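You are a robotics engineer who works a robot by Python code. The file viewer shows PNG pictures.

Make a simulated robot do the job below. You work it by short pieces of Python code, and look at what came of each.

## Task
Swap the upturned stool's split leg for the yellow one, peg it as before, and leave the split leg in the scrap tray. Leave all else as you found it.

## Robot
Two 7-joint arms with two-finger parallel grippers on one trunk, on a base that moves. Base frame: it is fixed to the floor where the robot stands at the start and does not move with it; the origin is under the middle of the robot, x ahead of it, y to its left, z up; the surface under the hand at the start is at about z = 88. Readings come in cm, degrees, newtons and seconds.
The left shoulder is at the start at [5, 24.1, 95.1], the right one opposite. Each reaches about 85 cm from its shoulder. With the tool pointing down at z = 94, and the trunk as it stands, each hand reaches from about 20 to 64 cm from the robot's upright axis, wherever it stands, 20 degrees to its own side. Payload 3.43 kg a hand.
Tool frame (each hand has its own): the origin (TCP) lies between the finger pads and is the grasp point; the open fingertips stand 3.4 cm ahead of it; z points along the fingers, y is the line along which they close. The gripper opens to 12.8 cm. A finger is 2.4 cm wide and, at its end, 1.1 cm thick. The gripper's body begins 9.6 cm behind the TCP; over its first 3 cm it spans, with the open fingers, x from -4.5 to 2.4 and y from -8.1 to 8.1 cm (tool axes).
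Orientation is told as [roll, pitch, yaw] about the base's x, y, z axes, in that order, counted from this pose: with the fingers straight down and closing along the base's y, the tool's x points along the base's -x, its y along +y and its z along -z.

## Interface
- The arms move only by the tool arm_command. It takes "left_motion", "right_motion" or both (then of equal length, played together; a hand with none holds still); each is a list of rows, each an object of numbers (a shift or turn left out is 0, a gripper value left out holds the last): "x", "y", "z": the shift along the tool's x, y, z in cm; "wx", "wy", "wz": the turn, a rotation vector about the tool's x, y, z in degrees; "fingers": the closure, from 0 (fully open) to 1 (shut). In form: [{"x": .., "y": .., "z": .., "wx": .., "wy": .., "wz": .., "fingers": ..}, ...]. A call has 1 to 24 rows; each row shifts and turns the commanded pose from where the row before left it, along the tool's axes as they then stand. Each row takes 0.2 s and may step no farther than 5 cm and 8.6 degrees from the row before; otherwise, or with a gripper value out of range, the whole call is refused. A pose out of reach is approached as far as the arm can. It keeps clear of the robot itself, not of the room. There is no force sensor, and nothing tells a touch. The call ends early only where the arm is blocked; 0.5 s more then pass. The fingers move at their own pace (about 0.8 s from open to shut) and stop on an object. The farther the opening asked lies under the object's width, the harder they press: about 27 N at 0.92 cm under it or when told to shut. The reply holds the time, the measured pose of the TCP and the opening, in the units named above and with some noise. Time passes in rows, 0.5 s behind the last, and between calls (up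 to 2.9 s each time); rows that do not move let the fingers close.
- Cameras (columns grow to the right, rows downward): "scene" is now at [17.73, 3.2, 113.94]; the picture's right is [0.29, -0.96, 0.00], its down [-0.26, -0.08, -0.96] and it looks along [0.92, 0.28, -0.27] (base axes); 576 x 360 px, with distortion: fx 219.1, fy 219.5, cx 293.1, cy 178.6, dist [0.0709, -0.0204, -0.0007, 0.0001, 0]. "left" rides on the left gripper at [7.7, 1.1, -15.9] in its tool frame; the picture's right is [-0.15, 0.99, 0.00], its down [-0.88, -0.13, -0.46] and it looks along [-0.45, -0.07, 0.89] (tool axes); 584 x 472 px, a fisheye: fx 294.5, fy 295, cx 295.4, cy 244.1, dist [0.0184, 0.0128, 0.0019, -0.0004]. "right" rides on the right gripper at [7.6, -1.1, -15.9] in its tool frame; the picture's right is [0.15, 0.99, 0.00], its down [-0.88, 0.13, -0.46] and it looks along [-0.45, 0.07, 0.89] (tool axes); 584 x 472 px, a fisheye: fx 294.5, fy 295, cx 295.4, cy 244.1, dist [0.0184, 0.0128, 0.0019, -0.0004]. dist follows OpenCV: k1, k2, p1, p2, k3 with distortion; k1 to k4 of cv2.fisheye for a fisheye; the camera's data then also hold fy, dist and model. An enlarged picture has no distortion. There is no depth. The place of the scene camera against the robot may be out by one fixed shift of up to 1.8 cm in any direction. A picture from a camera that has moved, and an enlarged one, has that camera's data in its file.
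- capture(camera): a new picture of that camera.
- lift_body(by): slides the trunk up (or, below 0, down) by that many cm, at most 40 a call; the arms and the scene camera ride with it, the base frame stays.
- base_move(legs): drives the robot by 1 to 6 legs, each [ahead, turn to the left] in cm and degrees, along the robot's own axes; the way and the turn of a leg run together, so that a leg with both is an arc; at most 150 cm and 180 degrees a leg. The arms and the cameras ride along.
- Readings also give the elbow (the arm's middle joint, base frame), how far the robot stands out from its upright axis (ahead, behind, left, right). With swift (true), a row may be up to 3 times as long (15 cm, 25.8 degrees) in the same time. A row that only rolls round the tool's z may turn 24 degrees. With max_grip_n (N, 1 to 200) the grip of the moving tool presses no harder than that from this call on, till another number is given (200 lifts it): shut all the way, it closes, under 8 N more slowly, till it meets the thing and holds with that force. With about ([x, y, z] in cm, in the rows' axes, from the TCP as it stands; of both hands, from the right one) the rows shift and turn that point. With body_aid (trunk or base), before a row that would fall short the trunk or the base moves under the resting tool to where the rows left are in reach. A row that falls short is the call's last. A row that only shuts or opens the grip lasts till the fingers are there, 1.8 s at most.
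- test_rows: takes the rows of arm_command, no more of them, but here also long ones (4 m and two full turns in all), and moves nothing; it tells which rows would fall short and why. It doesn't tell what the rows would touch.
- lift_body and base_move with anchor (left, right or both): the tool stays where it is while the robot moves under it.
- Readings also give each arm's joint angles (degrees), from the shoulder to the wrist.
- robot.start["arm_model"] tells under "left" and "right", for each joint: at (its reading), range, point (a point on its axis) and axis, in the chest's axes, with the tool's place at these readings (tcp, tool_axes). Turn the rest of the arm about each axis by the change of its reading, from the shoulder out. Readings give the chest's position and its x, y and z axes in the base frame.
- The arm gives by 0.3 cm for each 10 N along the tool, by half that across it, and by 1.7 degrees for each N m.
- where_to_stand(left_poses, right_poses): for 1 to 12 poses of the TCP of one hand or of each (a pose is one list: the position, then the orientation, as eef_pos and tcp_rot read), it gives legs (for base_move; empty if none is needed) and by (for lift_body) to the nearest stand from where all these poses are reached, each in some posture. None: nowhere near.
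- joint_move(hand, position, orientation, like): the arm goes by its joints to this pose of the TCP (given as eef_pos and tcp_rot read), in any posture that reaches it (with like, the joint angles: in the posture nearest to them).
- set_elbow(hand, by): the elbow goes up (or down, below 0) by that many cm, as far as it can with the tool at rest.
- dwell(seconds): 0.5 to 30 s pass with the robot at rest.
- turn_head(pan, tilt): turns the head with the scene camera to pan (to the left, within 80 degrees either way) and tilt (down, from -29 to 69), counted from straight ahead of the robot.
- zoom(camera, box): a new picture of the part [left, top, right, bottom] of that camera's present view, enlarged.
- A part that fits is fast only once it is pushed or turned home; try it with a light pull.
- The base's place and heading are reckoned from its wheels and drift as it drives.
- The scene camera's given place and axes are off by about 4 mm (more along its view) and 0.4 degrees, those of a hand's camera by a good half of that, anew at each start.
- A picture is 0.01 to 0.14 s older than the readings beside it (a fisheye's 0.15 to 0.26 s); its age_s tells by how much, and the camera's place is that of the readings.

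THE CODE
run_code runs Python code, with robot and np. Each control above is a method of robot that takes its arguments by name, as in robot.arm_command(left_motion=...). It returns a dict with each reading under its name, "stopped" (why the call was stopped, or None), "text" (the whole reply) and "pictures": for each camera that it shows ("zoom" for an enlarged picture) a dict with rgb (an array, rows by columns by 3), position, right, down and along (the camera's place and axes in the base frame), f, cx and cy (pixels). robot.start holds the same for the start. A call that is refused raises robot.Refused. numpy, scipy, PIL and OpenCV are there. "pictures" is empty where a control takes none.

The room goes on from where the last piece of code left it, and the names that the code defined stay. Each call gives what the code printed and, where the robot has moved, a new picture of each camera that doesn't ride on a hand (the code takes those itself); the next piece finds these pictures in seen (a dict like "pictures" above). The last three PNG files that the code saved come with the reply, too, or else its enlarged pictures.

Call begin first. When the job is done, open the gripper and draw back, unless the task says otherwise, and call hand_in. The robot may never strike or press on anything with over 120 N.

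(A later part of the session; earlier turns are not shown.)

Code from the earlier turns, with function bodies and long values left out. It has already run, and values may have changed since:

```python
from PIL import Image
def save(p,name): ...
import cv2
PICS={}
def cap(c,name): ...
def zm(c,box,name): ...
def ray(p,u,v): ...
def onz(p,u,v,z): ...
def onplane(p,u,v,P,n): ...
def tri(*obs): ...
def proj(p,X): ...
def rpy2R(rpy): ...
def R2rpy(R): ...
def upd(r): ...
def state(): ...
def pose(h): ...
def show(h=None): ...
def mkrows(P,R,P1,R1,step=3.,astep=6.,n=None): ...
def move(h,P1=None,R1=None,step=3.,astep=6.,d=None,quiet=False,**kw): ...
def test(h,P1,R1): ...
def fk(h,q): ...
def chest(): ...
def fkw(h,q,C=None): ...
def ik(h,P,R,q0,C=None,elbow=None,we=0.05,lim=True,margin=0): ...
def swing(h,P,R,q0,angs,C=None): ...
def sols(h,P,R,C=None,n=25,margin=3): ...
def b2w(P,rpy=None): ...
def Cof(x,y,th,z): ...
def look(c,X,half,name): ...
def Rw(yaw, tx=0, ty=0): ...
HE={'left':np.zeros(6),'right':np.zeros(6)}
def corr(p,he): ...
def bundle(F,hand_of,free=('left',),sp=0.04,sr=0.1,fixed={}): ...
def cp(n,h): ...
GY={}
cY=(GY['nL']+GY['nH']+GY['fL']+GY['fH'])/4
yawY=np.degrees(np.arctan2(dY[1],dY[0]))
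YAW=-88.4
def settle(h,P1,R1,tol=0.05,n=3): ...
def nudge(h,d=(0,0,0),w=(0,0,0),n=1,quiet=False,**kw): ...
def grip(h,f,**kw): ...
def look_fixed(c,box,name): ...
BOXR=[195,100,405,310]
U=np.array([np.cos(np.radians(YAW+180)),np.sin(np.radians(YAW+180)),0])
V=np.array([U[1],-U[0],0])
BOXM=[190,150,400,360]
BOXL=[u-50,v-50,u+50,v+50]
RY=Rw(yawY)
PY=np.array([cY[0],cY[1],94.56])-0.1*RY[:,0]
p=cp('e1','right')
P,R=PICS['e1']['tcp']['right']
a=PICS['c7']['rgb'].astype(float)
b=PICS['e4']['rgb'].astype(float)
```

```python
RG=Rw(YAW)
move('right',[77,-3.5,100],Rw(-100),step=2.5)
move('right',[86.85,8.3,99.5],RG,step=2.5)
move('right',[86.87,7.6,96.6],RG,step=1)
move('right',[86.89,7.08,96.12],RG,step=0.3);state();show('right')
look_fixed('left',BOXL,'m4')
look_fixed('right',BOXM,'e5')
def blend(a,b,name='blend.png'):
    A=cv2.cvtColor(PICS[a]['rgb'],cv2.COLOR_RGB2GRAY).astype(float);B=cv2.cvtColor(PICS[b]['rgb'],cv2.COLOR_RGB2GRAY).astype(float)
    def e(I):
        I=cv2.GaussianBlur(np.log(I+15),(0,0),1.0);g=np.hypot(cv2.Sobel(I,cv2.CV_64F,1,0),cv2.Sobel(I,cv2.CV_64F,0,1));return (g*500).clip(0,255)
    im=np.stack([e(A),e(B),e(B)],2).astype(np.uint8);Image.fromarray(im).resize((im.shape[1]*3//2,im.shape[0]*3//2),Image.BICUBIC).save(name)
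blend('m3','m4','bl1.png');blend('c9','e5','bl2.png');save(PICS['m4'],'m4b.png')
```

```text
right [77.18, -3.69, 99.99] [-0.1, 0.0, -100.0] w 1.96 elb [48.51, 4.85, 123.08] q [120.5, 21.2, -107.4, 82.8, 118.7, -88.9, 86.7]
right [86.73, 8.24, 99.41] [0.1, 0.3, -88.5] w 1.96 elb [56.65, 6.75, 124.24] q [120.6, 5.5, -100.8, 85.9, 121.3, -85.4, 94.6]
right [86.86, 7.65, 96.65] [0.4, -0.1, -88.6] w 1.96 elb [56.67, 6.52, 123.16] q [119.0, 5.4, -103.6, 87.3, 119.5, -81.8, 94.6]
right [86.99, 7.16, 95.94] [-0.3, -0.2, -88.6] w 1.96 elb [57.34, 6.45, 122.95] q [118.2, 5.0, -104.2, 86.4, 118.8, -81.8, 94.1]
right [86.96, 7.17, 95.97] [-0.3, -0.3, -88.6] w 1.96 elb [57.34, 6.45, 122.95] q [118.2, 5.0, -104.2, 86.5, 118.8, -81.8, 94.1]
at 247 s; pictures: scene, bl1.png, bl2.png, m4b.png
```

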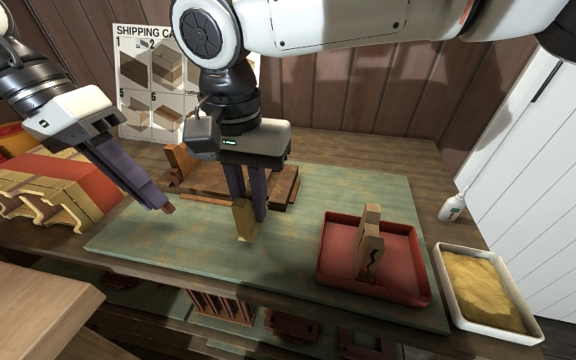

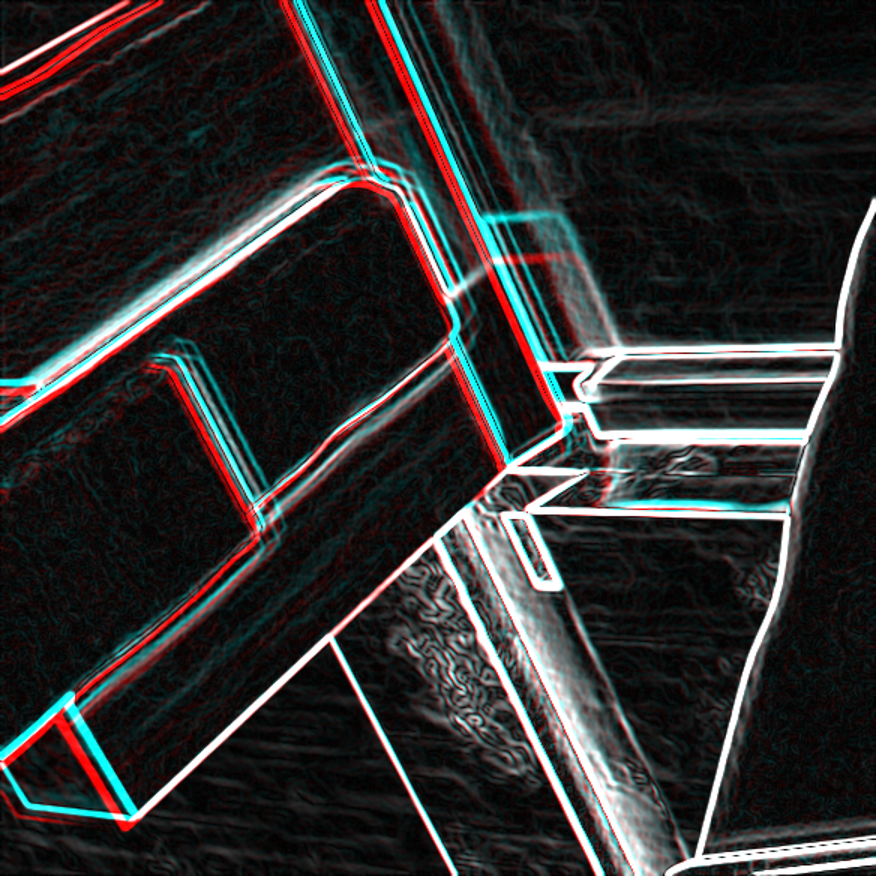

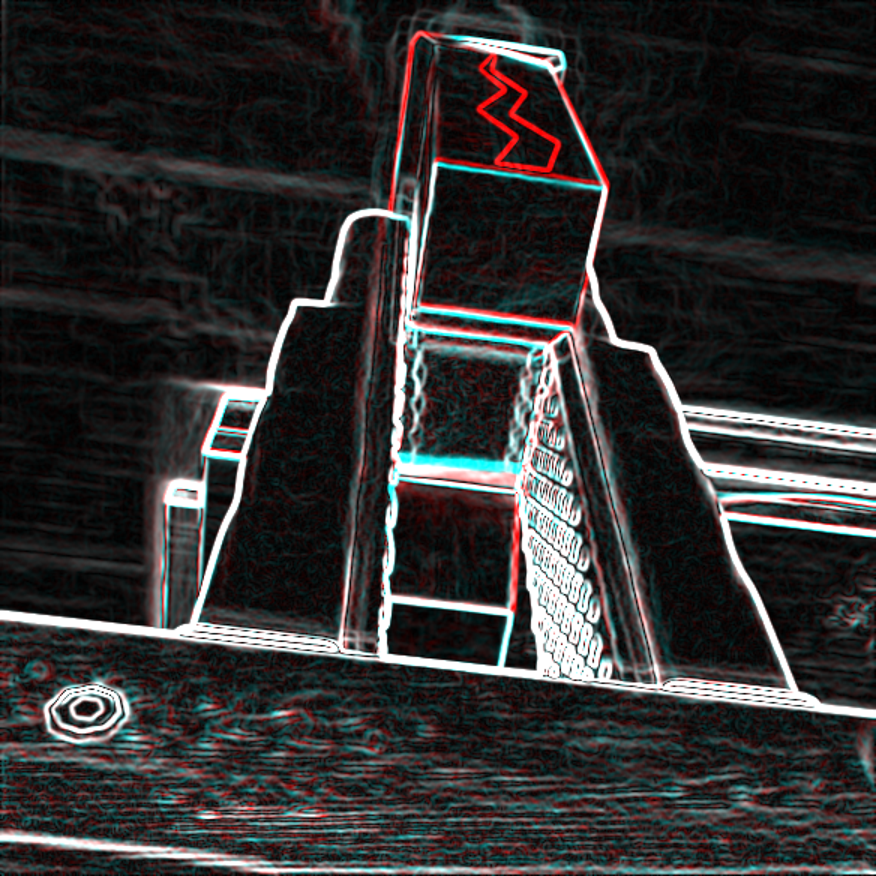

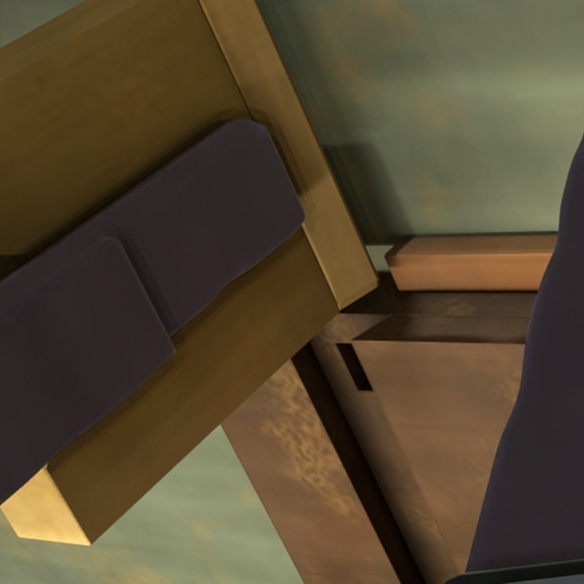

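```python
nudge('right',[0,0,0.2],w=[0.4,0,0],n=2);state();show('right')
look_fixed('left',BOXL,'m5')
look_fixed('right',BOXM,'e6')
blend('m2','m5','bl0.png');blend('m3','m5','bl1.png');blend('c9','e6','bl2.png')
```

```text
right [86.95, 7.13, 96.18] [-0.3, 0.1, -88.0] w 1.96 elb [57.36, 6.33, 122.88] q [118.0, 5.0, -103.9, 85.9, 119.2, -82.4, 93.1]
right [86.96, 7.12, 96.19] [-0.3, 0.1, -88.1] w 1.96 elb [57.36, 6.33, 122.88] q [118.1, 5.0, -103.9, 85.8, 119.2, -82.4, 93.2]
at 248 s; pictures: scene, bl0.png, bl1.png, bl2.png
```

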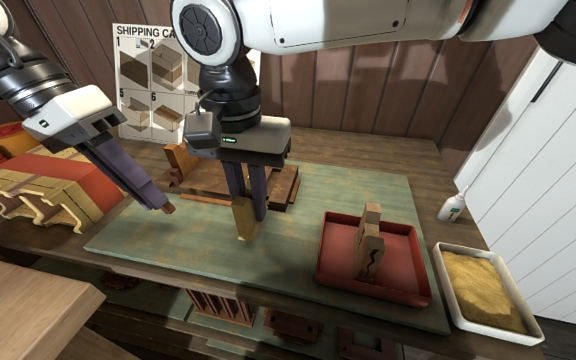

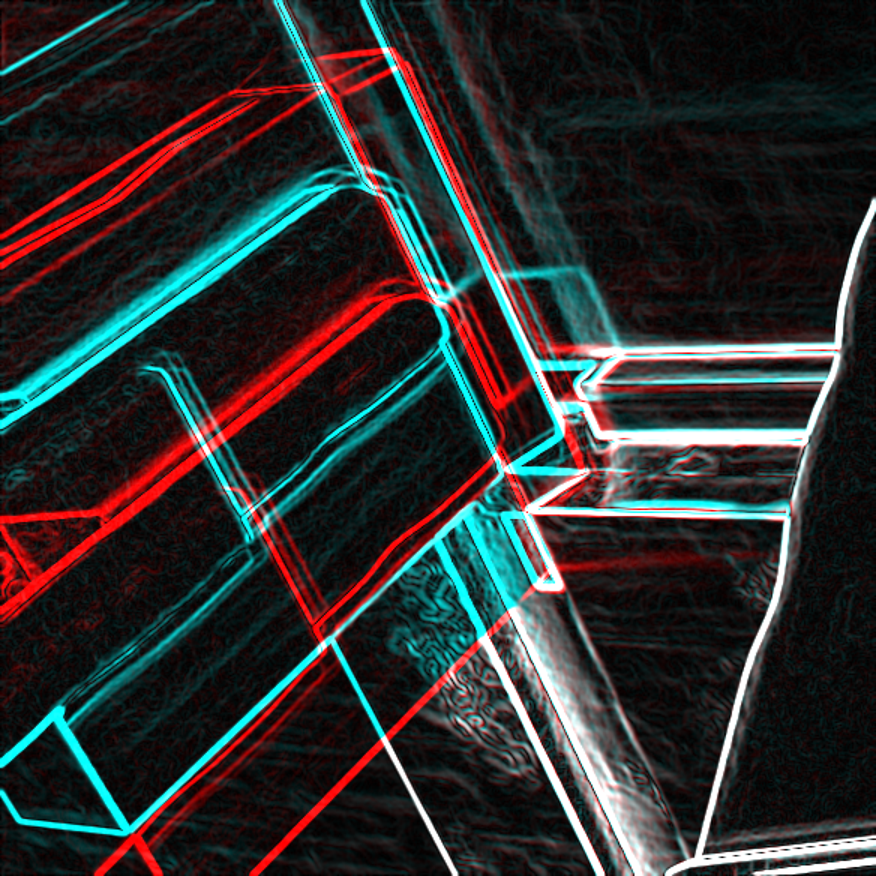

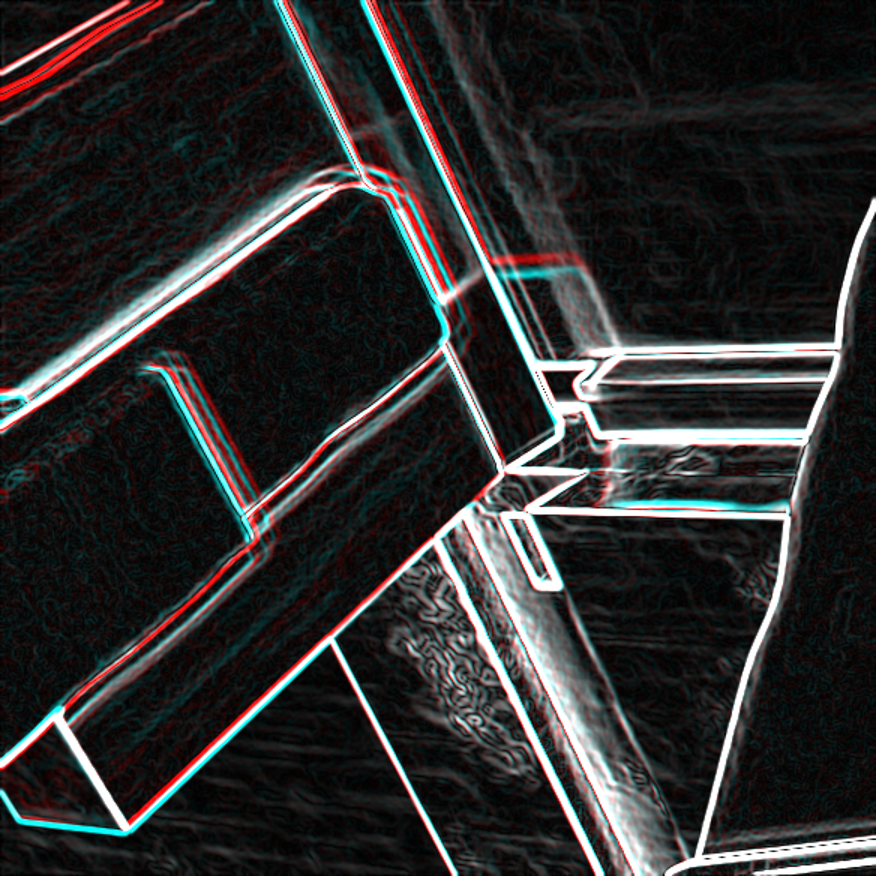

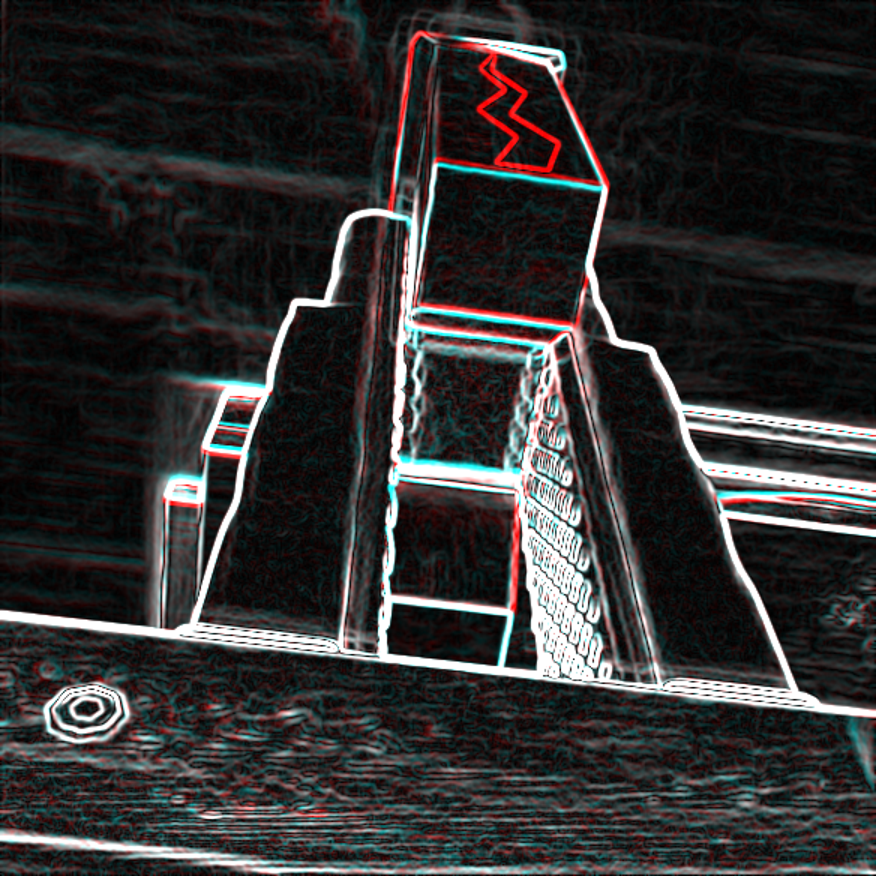

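```python
nudge('right',-U*1.7+[0,0,-0.05],n=8);state();show('right')
look_fixed('left',BOXL,'m6')
look_fixed('right',BOXM,'e7')
blend('m2','m6','bl1.png');save(PICS['m6'],'m6b.png')
```

```text
right [87.06, 6.08, 96.39] [-0.4, 1.1, -87.7] w 1.97 elb [57.16, 5.6, 122.47] q [116.9, 5.1, -103.7, 82.9, 119.4, -83.7, 90.2]
right [87.04, 5.97, 96.45] [-0.3, 1.0, -87.8] w 1.97 elb [57.2, 5.82, 122.55] q [116.9, 5.1, -103.8, 82.9, 119.3, -83.6, 90.3]
at 251 s; pictures: scene, e7.png, bl1.png, m6b.png
```

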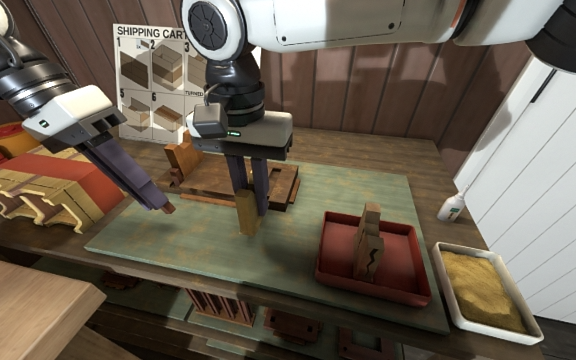

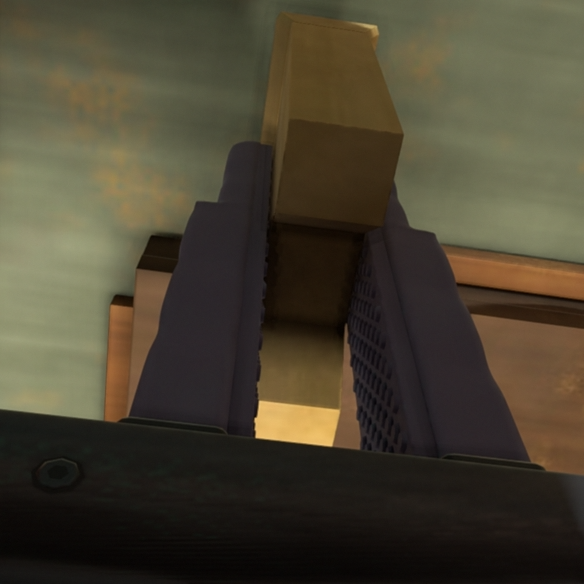

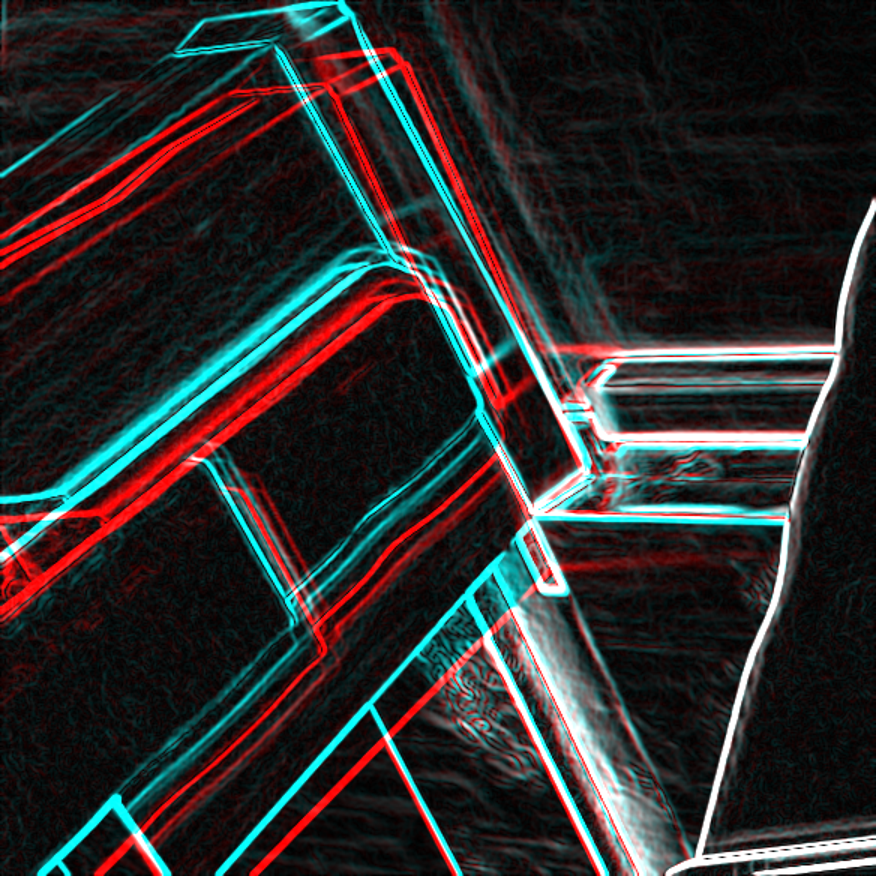

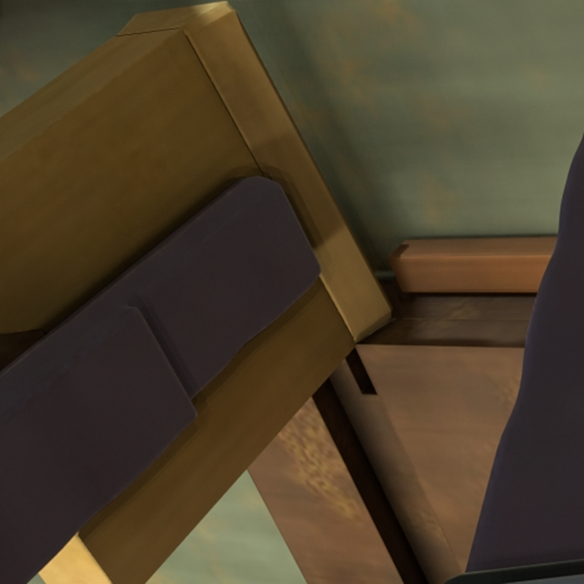

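```python
nudge('right',U*1.5,n=4,quiet=True)
move('right',[86.85,9.2,95.9],RG,step=0.8);state()
look_fixed('right',BOXR,'e8')
move('right',[86.85,9.2,94.85],RG,step=0.3);state();show('right')
look_fixed('left',BOXL,'m7')
look('scene',[87,8,93],50,'e8s')
```

```text
right [87.0, 9.06, 95.77] [-0.2, 0.1, -88.5] w 1.96 elb [57.37, 6.21, 123.66] q [119.0, 4.5, -103.9, 89.4, 119.6, -80.6, 97.2]
right [86.78, 9.17, 94.99] [-0.2, -0.3, -88.6] w 1.96 elb [57.4, 6.27, 123.39] q [118.6, 4.7, -104.4, 90.4, 118.6, -79.7, 97.8]
right [86.78, 9.17, 94.95] [-0.2, -0.3, -88.6] w 1.96 elb [57.11, 6.26, 123.17] q [118.5, 4.7, -104.4, 90.4, 118.6, -79.6, 97.8]
at 255 s; pictures: scene, e8.png, m7.png, e8s.png
```

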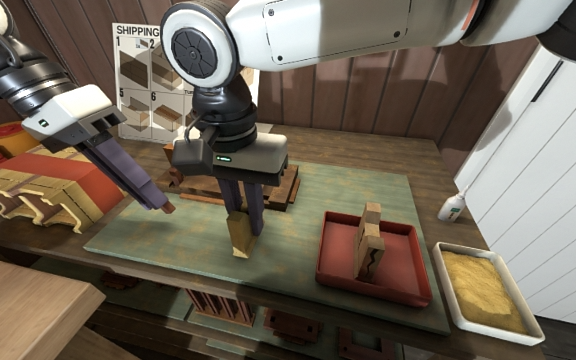

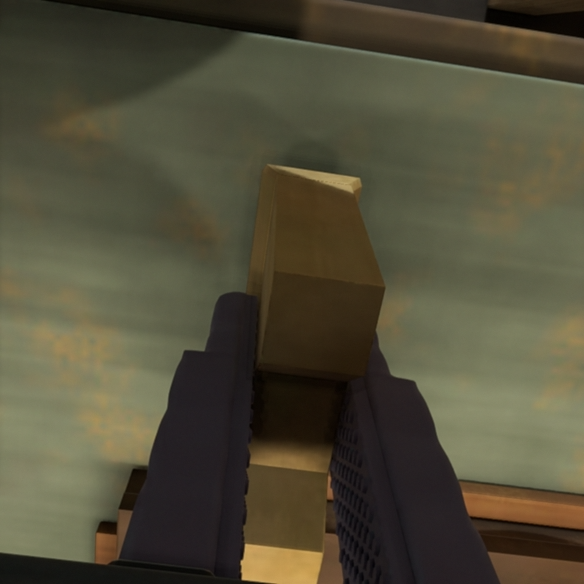

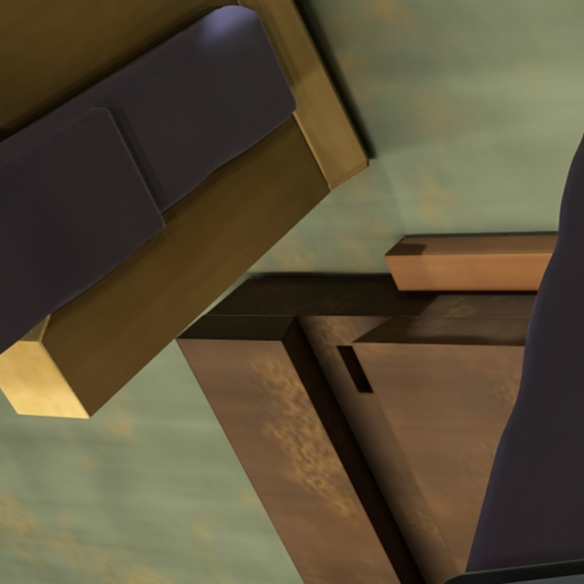

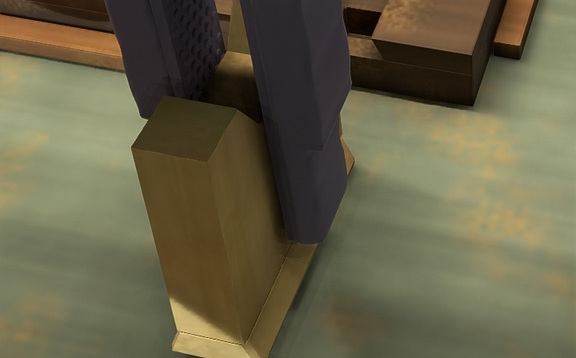

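```python
nudge('right',[0,0,-0.32],n=2)
grip('right',0.8)
look_fixed('right',BOXR,'e9')
look_fixed('left',BOXL,'m8')
def crop(n,box,sc,name,gain=1.0,gamma=0.7):
    im=PICS[n]['rgb'][box[1]:box[3],box[0]:box[2]].astype(float)/255
    im=((im*gain).clip(0,1)**gamma*255).astype(np.uint8)
    Image.fromarray(cv2.resize(im,None,fx=sc,fy=sc,interpolation=cv2.INTER_CUBIC)).save(name)
crop('m6',(300,260,440,400),6,'cr1.png',1.5)
crop('m5',(300,260,440,400),6,'cr2.png',1.5)
crop('m2',(300,260,440,400),6,'cr3.png',1.5)
```

```text
right [86.82, 9.01, 94.74] [-0.2, -0.3, -88.6] w 1.96 elb [57.34, 5.83, 122.81] q [118.3, 4.7, -104.5, 90.6, 118.3, -79.3, 98.0]
right [86.85, 9.14, 94.67] [-0.3, 0.1, -88.6] w 2.58 elb [57.32, 6.1, 123.03] q [118.0, 4.7, -104.5, 90.3, 118.5, -79.4, 97.7]
at 257 s; pictures: scene, cr1.png, cr2.png, cr3.png
```

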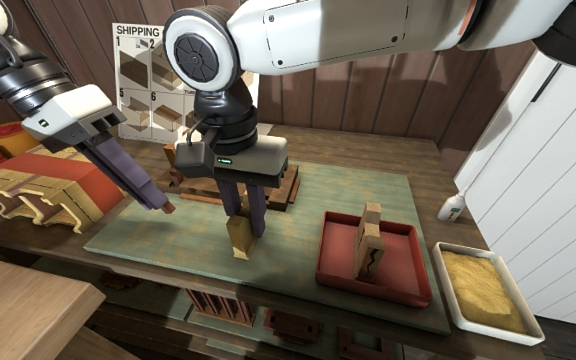

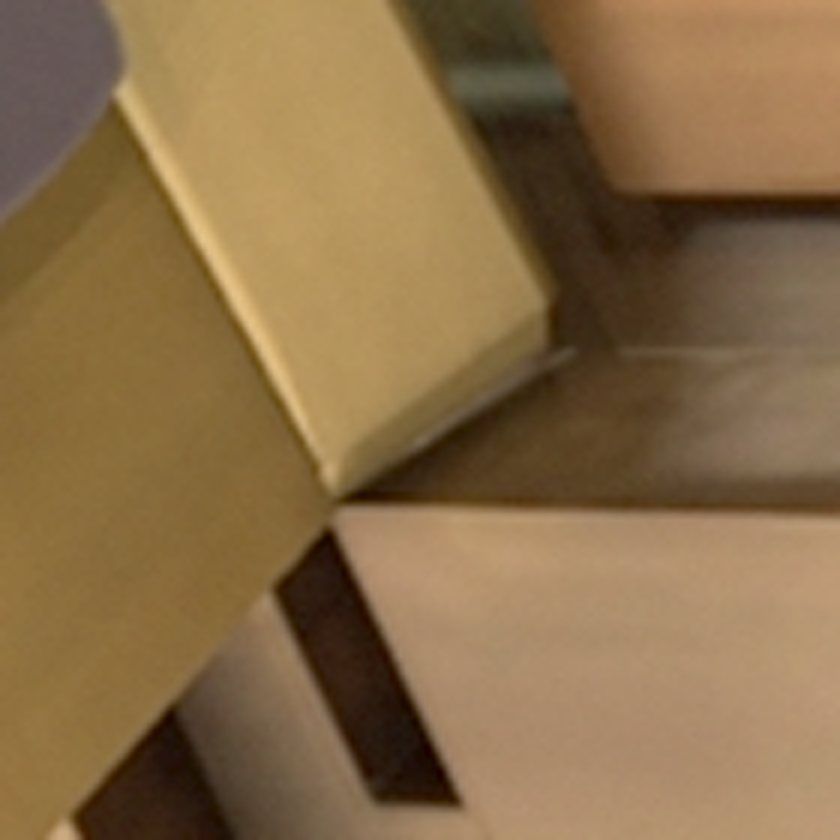

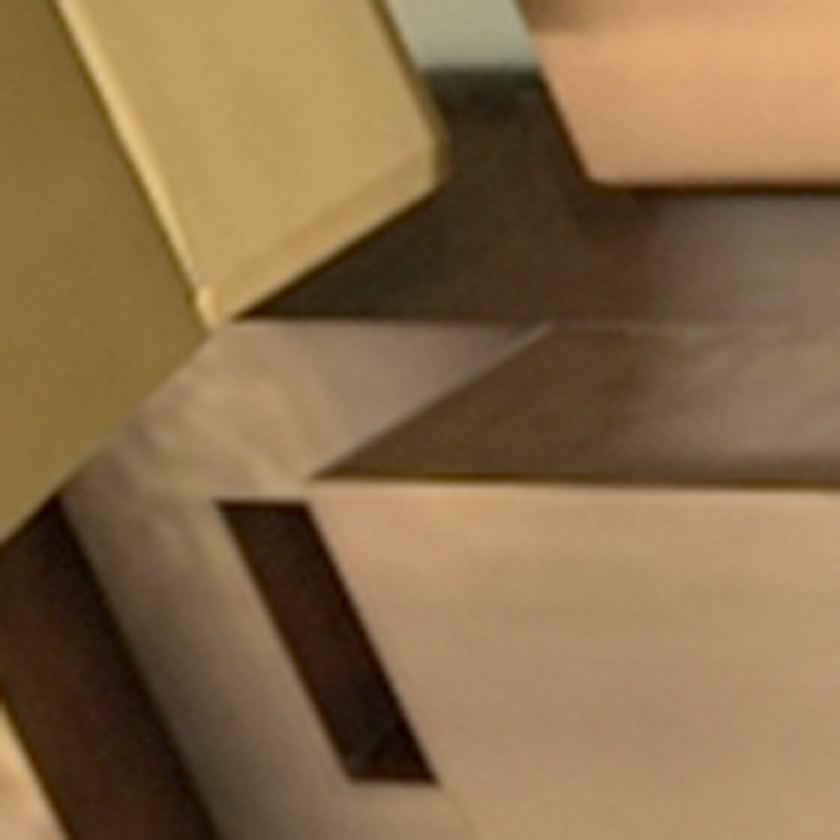

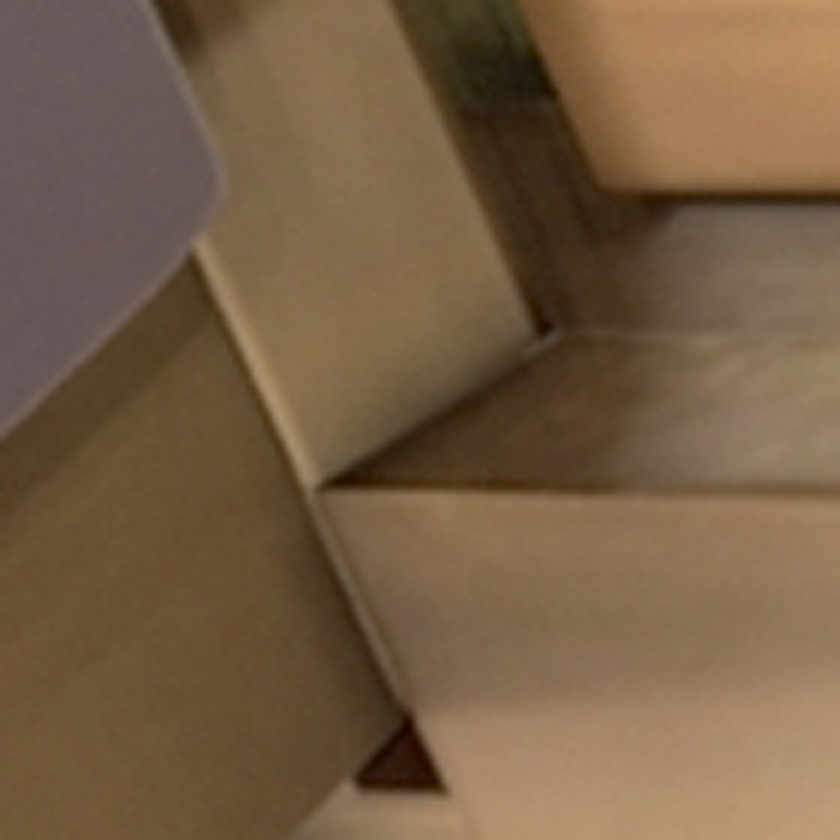

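```python
grip('right',1.0)
look_fixed('right',BOXR,'e10')
nudge('right',[0,0,1.5],n=4);state()
look_fixed('right',BOXM,'e11')
from scipy.ndimage import map_coordinates,gaussian_filter
def edgefit(n,a,b,w=6,N=40):
    I=gaussian_filter(np.log(PICS[n]['rgb'].astype(float)+10),(0.8,0.8,0));a=np.array(a,float);b=np.array(b,float)
    d=(b-a)/np.linalg.norm(b-a);nn=np.array([-d[1],d[0]]);ts=np.linspace(0,1,N);s=np.arange(-w,w+.01,.25)
    pts=a+ts[:,None,None]*(b-a)+s[None,:,None]*nn
    g=sum(np.gradient(map_coordinates(I[:,:,c],[pts[...,1],pts[...,0]],order=1),axis=1)**2 for c in range(3))
    g=gaussian_filter(g,(1.5,2));off=s[g.argmax(1)]
    m=np.ones(N,bool)
    for i in range(4):
        c=np.polyfit(ts[m],off[m],1);res=off-np.polyval(c,ts);m=np.abs(res)<max(0.4,2*np.median(np.abs(res)))
    return a+nn*np.polyval(c,0),b+nn*np.polyval(c,1),res[m].std()
def seatline(n,a,b,zs=91.76):
    A,B,e=edgefit(n,a,b);p=cp(n,'right');P,R=PICS[n]['tcp']['right']
    A3,B3=[R.T@(onz(p,*q,zs)-P) for q in (A,B)]
    sl=(B3[1]-A3[1])/(B3[0]-A3[0])
    return A.round(1),B.round(1),round(e,2),'y@x=-3.9: %.3f'%(A3[1]+sl*(-3.9-A3[0])),'ymid %.3f at x %.2f'%((A3[1]+B3[1])/2,(A3[0]+B3[0])/2),'slope deg %.2f'%np.degrees(sl)
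for n,a,b in [('c5',(151,80),(133,400)),('c6',(144,155),(125,470)),('c7',(136,305),(123,520)),('c8',(139,258),(132,380)),('c9',(136,305),(131,395)),('e5',(136,305),(131,395)),('e6',(136,305),(131,395)),('e7',(136,275),(130,395))]:
    print(n,PICS[n]['tcp']['right'][0],seatline(n,a,b))
blend('c9','e11','bl2.png')
```

```text
right [86.85, 9.14, 94.66] [-0.2, 0.1, -88.6] w 1.94 elb [57.32, 6.1, 123.03] q [118.0, 4.7, -104.5, 90.3, 118.5, -79.4, 97.7]
right [86.83, 9.2, 96.26] [-0.3, 0.1, -88.5] w 1.94 elb [57.15, 6.27, 123.31] q [119.0, 4.9, -103.2, 89.4, 119.5, -81.3, 97.2]
c5 [87.19 -3.99 96.06] (array([150.3,  80. ]), array([131.6, 399.9]), np.float64(0.98), 'y@x=-3.9: -4.424', 'ymid -4.401 at x 1.55', 'slope deg 0.24')
c6 [87.24 -2.11 96.1 ] (array([142.7, 154.9]), array([124.1, 469.9]), np.float64(0.19), 'y@x=-3.9: -4.536', 'ymid -4.516 at x -0.71', 'slope deg 0.35')
c7 [87.04  2.06 96.08] (array([133.4, 304.8]), array([123.1, 520. ]), np.float64(0.32), 'y@x=-3.9: -4.451', 'ymid -4.452 at x -3.81', 'slope deg -0.20')
c8 [86.98  5.34 96.05] (array([138. , 257.9]), array([133.9, 380.1]), np.float64(0.4), 'y@x=-3.9: -4.500', 'ymid -4.473 at x -5.49', 'slope deg -0.95')
c9 [86.88  7.07 96.19] (array([133.7, 304.9]), array([132.4, 395.1]), np.float64(0.5), 'y@x=-3.9: -4.545', 'ymid -4.460 at x -6.60', 'slope deg -1.79')
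e5 [86.96  7.17 95.97] (array([134.3, 304.9]), array([134. , 395.2]), np.float64(0.61), 'y@x=-3.9: -4.496', 'ymid -4.382 at x -6.75', 'slope deg -2.31')
e6 [86.96  7.12 96.19] (array([134.6, 304.9]), array([132.3, 395.1]), np.float64(0.5), 'y@x=-3.9: -4.727', 'ymid -4.663 at x -6.76', 'slope deg -1.27')
e7 [87.04  5.97 96.45] (array([134.4, 274.9]), array([129.4, 395. ]), np.float64(0.51), 'y@x=-3.9: -4.596', 'ymid -4.572 at x -6.42', 'slope deg -0.55')
at 260 s; pictures: scene, e10.png, e11.png, bl2.png
```

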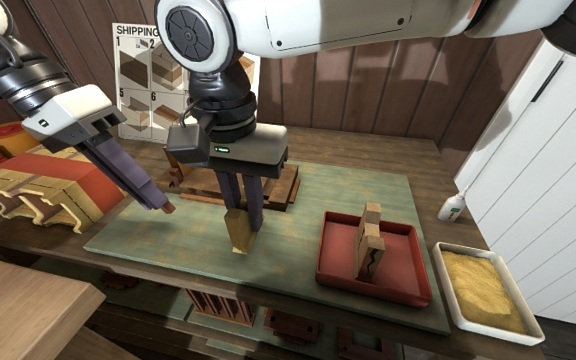

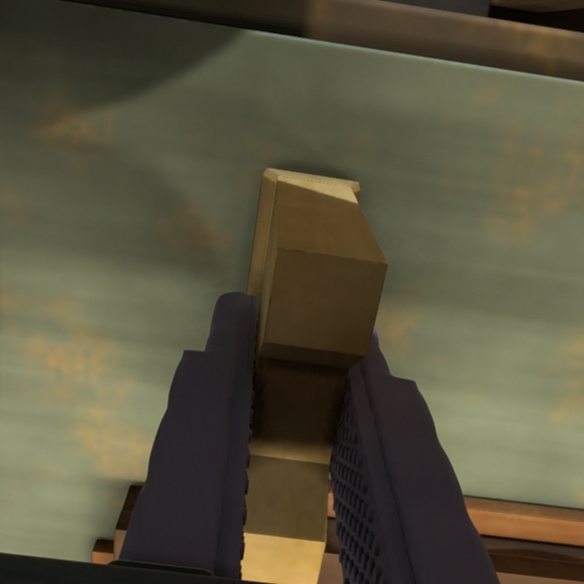

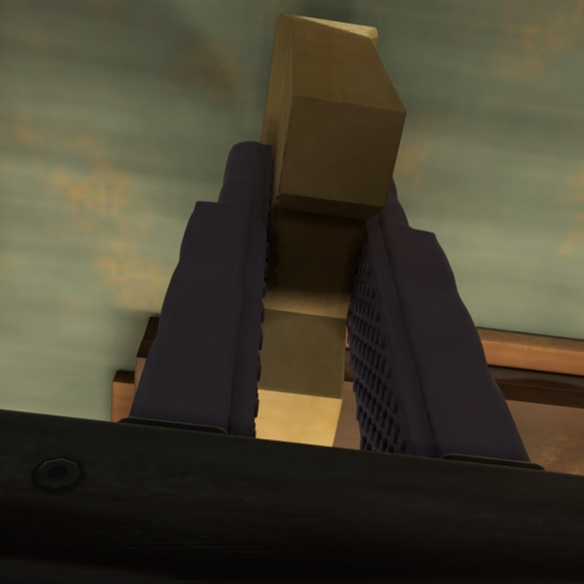

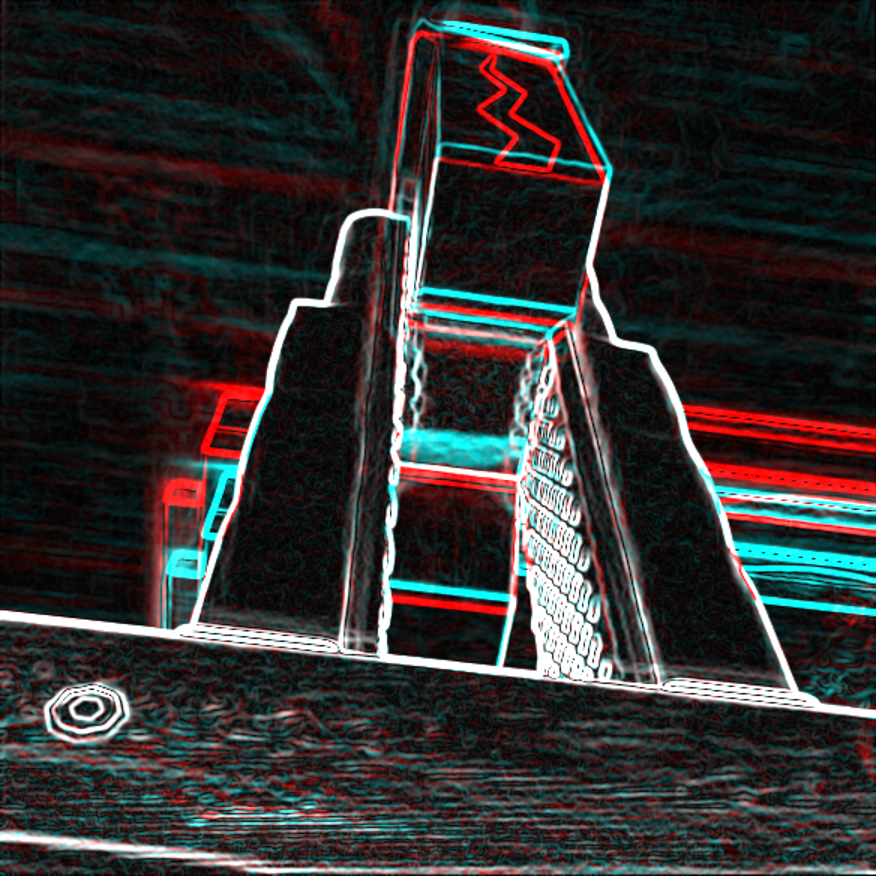

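```python
def intool(n,h='right'):
    # picture with the camera expressed in the tool frame (fixed mount)
    p=dict(PICS[n]);p.update(CT[h]);return corr(p,HE[h])
CT={}
for h,names in [('right',['b1','b2','b3','b4','b5','c1','c2','c3','c4','c5','c6','c7','c8','c9','e1','e2']),('left',['a1','a2','a3','a4','a5','a6','a7','p1','p2','p3','p4'])]:
    acc={k:[] for k in ('position','right','down','along')}
    for n in names:
        P,R=PICS[n]['tcp'][h]
        acc['position'].append(R.T@(PICS[n]['position']-P))
        for k in ('right','down','along'):acc[k].append(R.T@PICS[n][k])
    CT[h]={k:np.mean(v,0) for k,v in acc.items()};print(h,CT[h],np.std(acc['position'],0))
def seatline2(n,a,b,zt=4.3):
    A,B,e=edgefit(n,a,b);p=intool(n);A3,B3=[onz(p,*q,zt) for q in (A,B)]
    return 'e %.2f  y %.3f at x %.2f ; y %.3f at x %.2f'%(e,A3[1],A3[0],B3[1],B3[0])
for n,a,b in [('c4',(150,80),(146,150)),('c5',(150,80),(146,150)),('c5',(144,170),(133,380)),('c6',(143,155),(125,470)),('c7',(134,305),(123,520)),('c8',(138,258),(133,380)),('c9',(135,305),(132,395)),('e6',(135,305),(132,395)),('e7',(135,275),(130,395))]:
    print(n,seatline2(n,a,b))
move('right',[86.85,6.6,96.17],RG,step=0.5);state();show('right')
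look_fixed('left',BOXL,'m9')
look_fixed('right',BOXM,'e12')
blend('m2','m9','bl1.png');blend('c8','e12','bl2.png');crop('m9',(300,260,440,400),6,'cr1.png',1.5)
```

```text
right {'position': array([  7.56,  -1.06, -15.77]), 'right': array([0.15, 0.99, 0.  ]), 'down': array([-0.88,  0.13, -0.46]), 'along': array([-0.45,  0.07,  0.89])} [0.07 0.09 0.06]
left {'position': array([  7.56,   1.08, -15.85]), 'right': array([-0.15,  0.99, -0.  ]), 'down': array([-0.88, -0.13, -0.46]), 'along': array([-0.45, -0.07,  0.89])} [0.11 0.12 0.04]
c4 e 0.18  y -4.290 at x 6.10 ; y -4.353 at x 4.39
c5 e 0.20  y -4.303 at x 6.10 ; y -4.366 at x 4.39
c5 e 0.98  y -4.362 at x 3.88 ; y -4.360 at x -2.35
c6 e 0.26  y -4.433 at x 4.26 ; y -4.494 at x -5.63
c7 e 0.28  y -4.472 at x 0.06 ; y -4.441 at x -7.63
c8 e 0.38  y -4.498 at x -3.24 ; y -4.416 at x -7.78
c9 e 0.94  y -4.521 at x -4.90 ; y -4.463 at x -8.40
e6 e 0.87  y -4.563 at x -4.91 ; y -4.383 at x -8.40
e7 e 0.35  y -4.578 at x -3.84 ; y -4.551 at x -8.41
right [86.93, 6.6, 96.1] [0.3, -0.2, -88.4] w 1.94 elb [57.15, 5.81, 122.97] q [117.7, 5.7, -103.7, 86.2, 118.2, -82.0, 93.6]
right [86.82, 6.63, 96.15] [0.3, -0.3, -88.4] w 1.94 elb [57.15, 5.81, 122.97] q [117.7, 5.7, -103.6, 86.1, 118.2, -82.1, 93.5]
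at 262 s; pictures: scene, bl1.png, bl2.png, cr1.png
```

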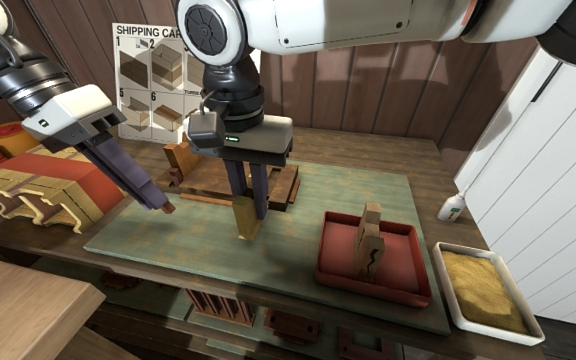

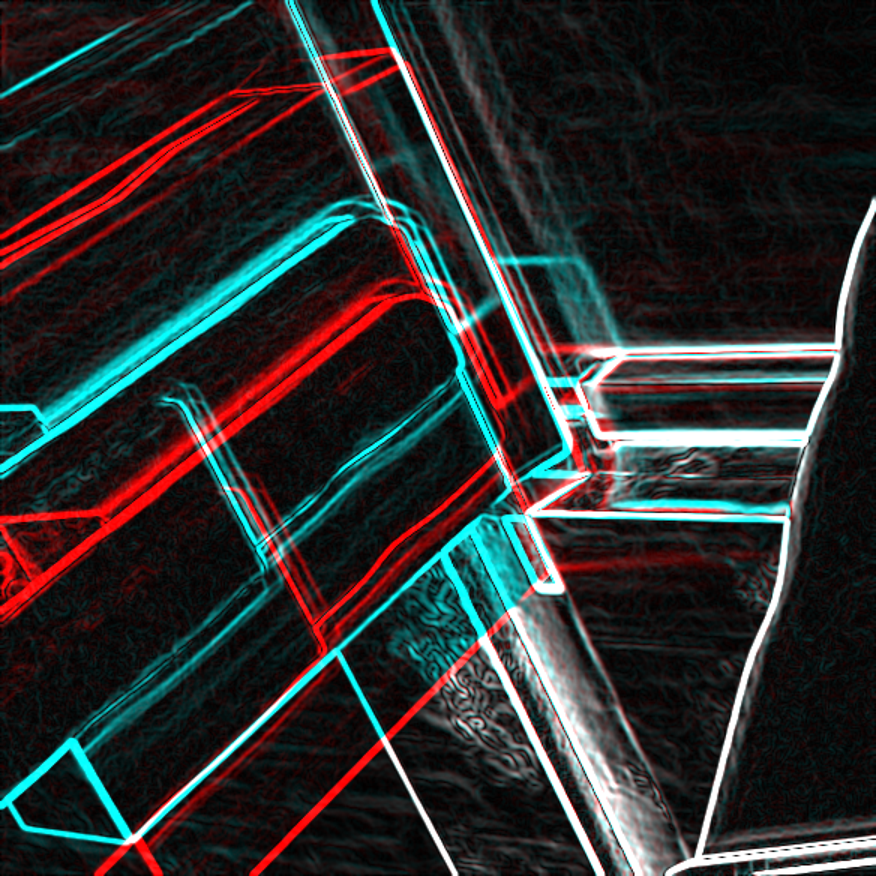

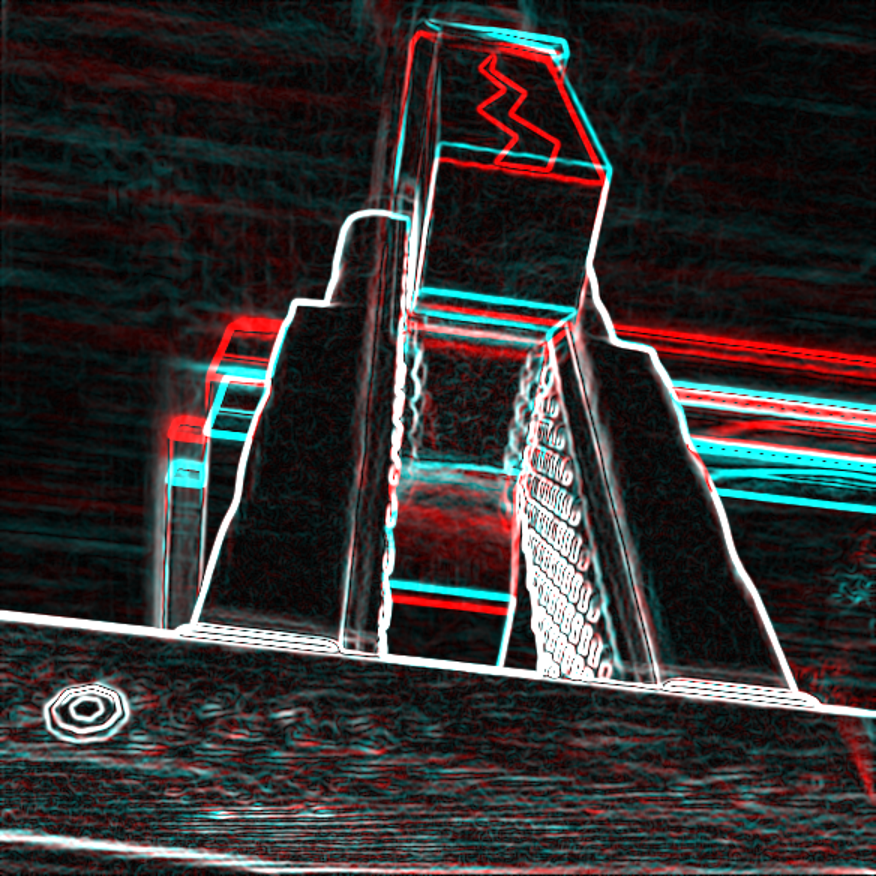

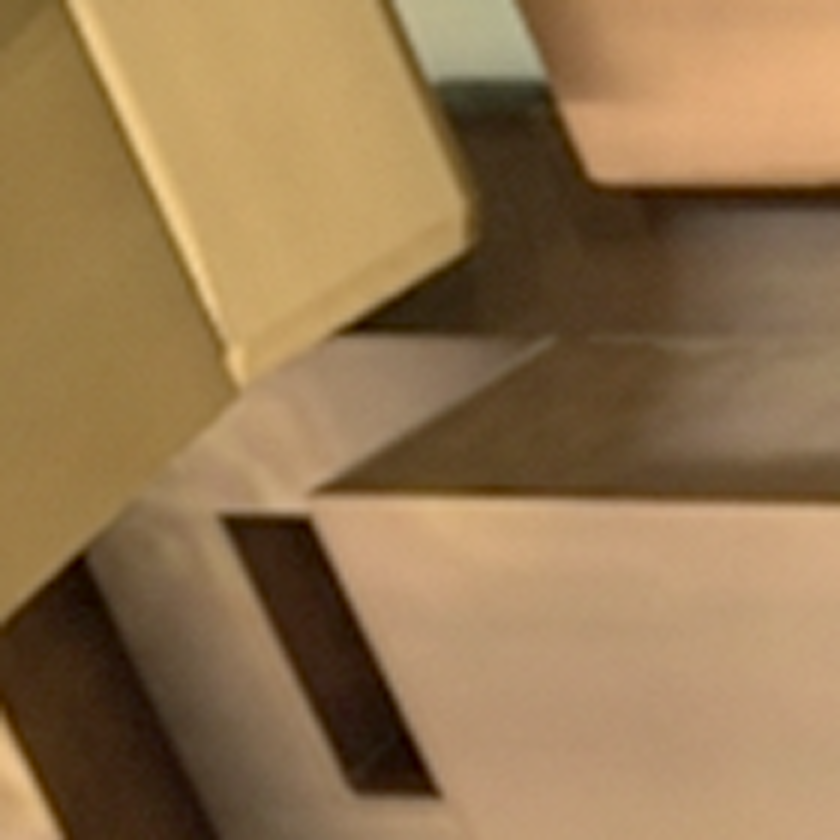

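```python
def seatedge(n,v0,v1,u0,u1,zt=4.3):
    A,B,e=edgefit(n,(u0,v0),(u1,v1),w=4);p=intool(n);A3,B3=[onz(p,*q,zt) for q in (A,B)]
    return 'e %.2f px %s %s y %.3f at x %.2f ; y %.3f at x %.2f'%(e,A,B,A3[1],A3[0],B3[1],B3[0])
print(seatedge('e12',325,400,135,131)); print(seatedge('c8',300,400,137,132));print(seatedge('c9',345,400,134,131));print(seatedge('e7',315,400,134,130))
ims=[]
for n in ('c8','e12','e7'):
    im=PICS[n]['rgb'][240:410,100:170].astype(float)/255
    ims.append(cv2.resize(((im*1.3).clip(0,1)**0.7*255).astype(np.uint8),None,fx=5,fy=5,interpolation=cv2.INTER_CUBIC))
Image.fromarray(np.hstack(ims)).save('cr1.png')
```

```text
e 0.12 px [136.53 325.08] [132.11 400.06] y -4.435 at x -5.64 ; y -4.451 at x -8.61
e 0.09 px [137.9  300.04] [132.13 400.01] y -4.433 at x -4.71 ; y -4.451 at x -8.61
e 0.47 px [133.47 344.97] [132.07 400.06] y -4.499 at x -6.40 ; y -4.453 at x -8.61
e 0.11 px [133.81 314.99] [127.86 399.9 ] y -4.535 at x -5.27 ; y -4.592 at x -8.63
at 262 s; pictures: cr1.png
```

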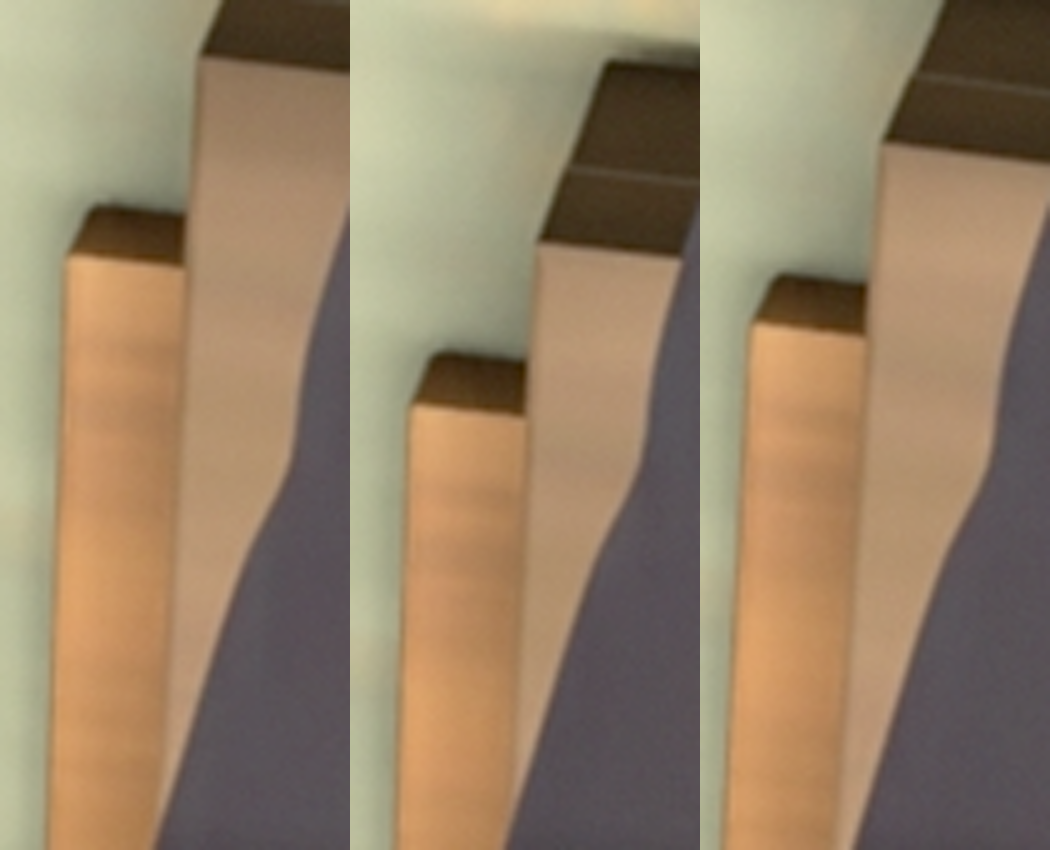

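```python
nudge('right',-U*0.3+V*-0.05,n=2);state()
look_fixed('left',BOXL,'m10')
look_fixed('right',BOXM,'e13')
print(seatedge('e13',325,400,136,132))
blend('m2','m10','bl1.png');crop('m10',(300,260,440,400),6,'cr1.png',1.5)
```

```text
right [86.83, 6.45, 96.14] [0.3, -0.3, -88.4] w 1.94 elb [56.76, 5.7, 122.83] q [117.5, 5.9, -103.7, 86.0, 118.0, -82.1, 93.1]
e 0.08 px [138.81 325.15] [134.68 400.14] y -4.363 at x -5.63 ; y -4.366 at x -8.60
at 263 s; pictures: scene, e13.png, bl1.png, cr1.png
```

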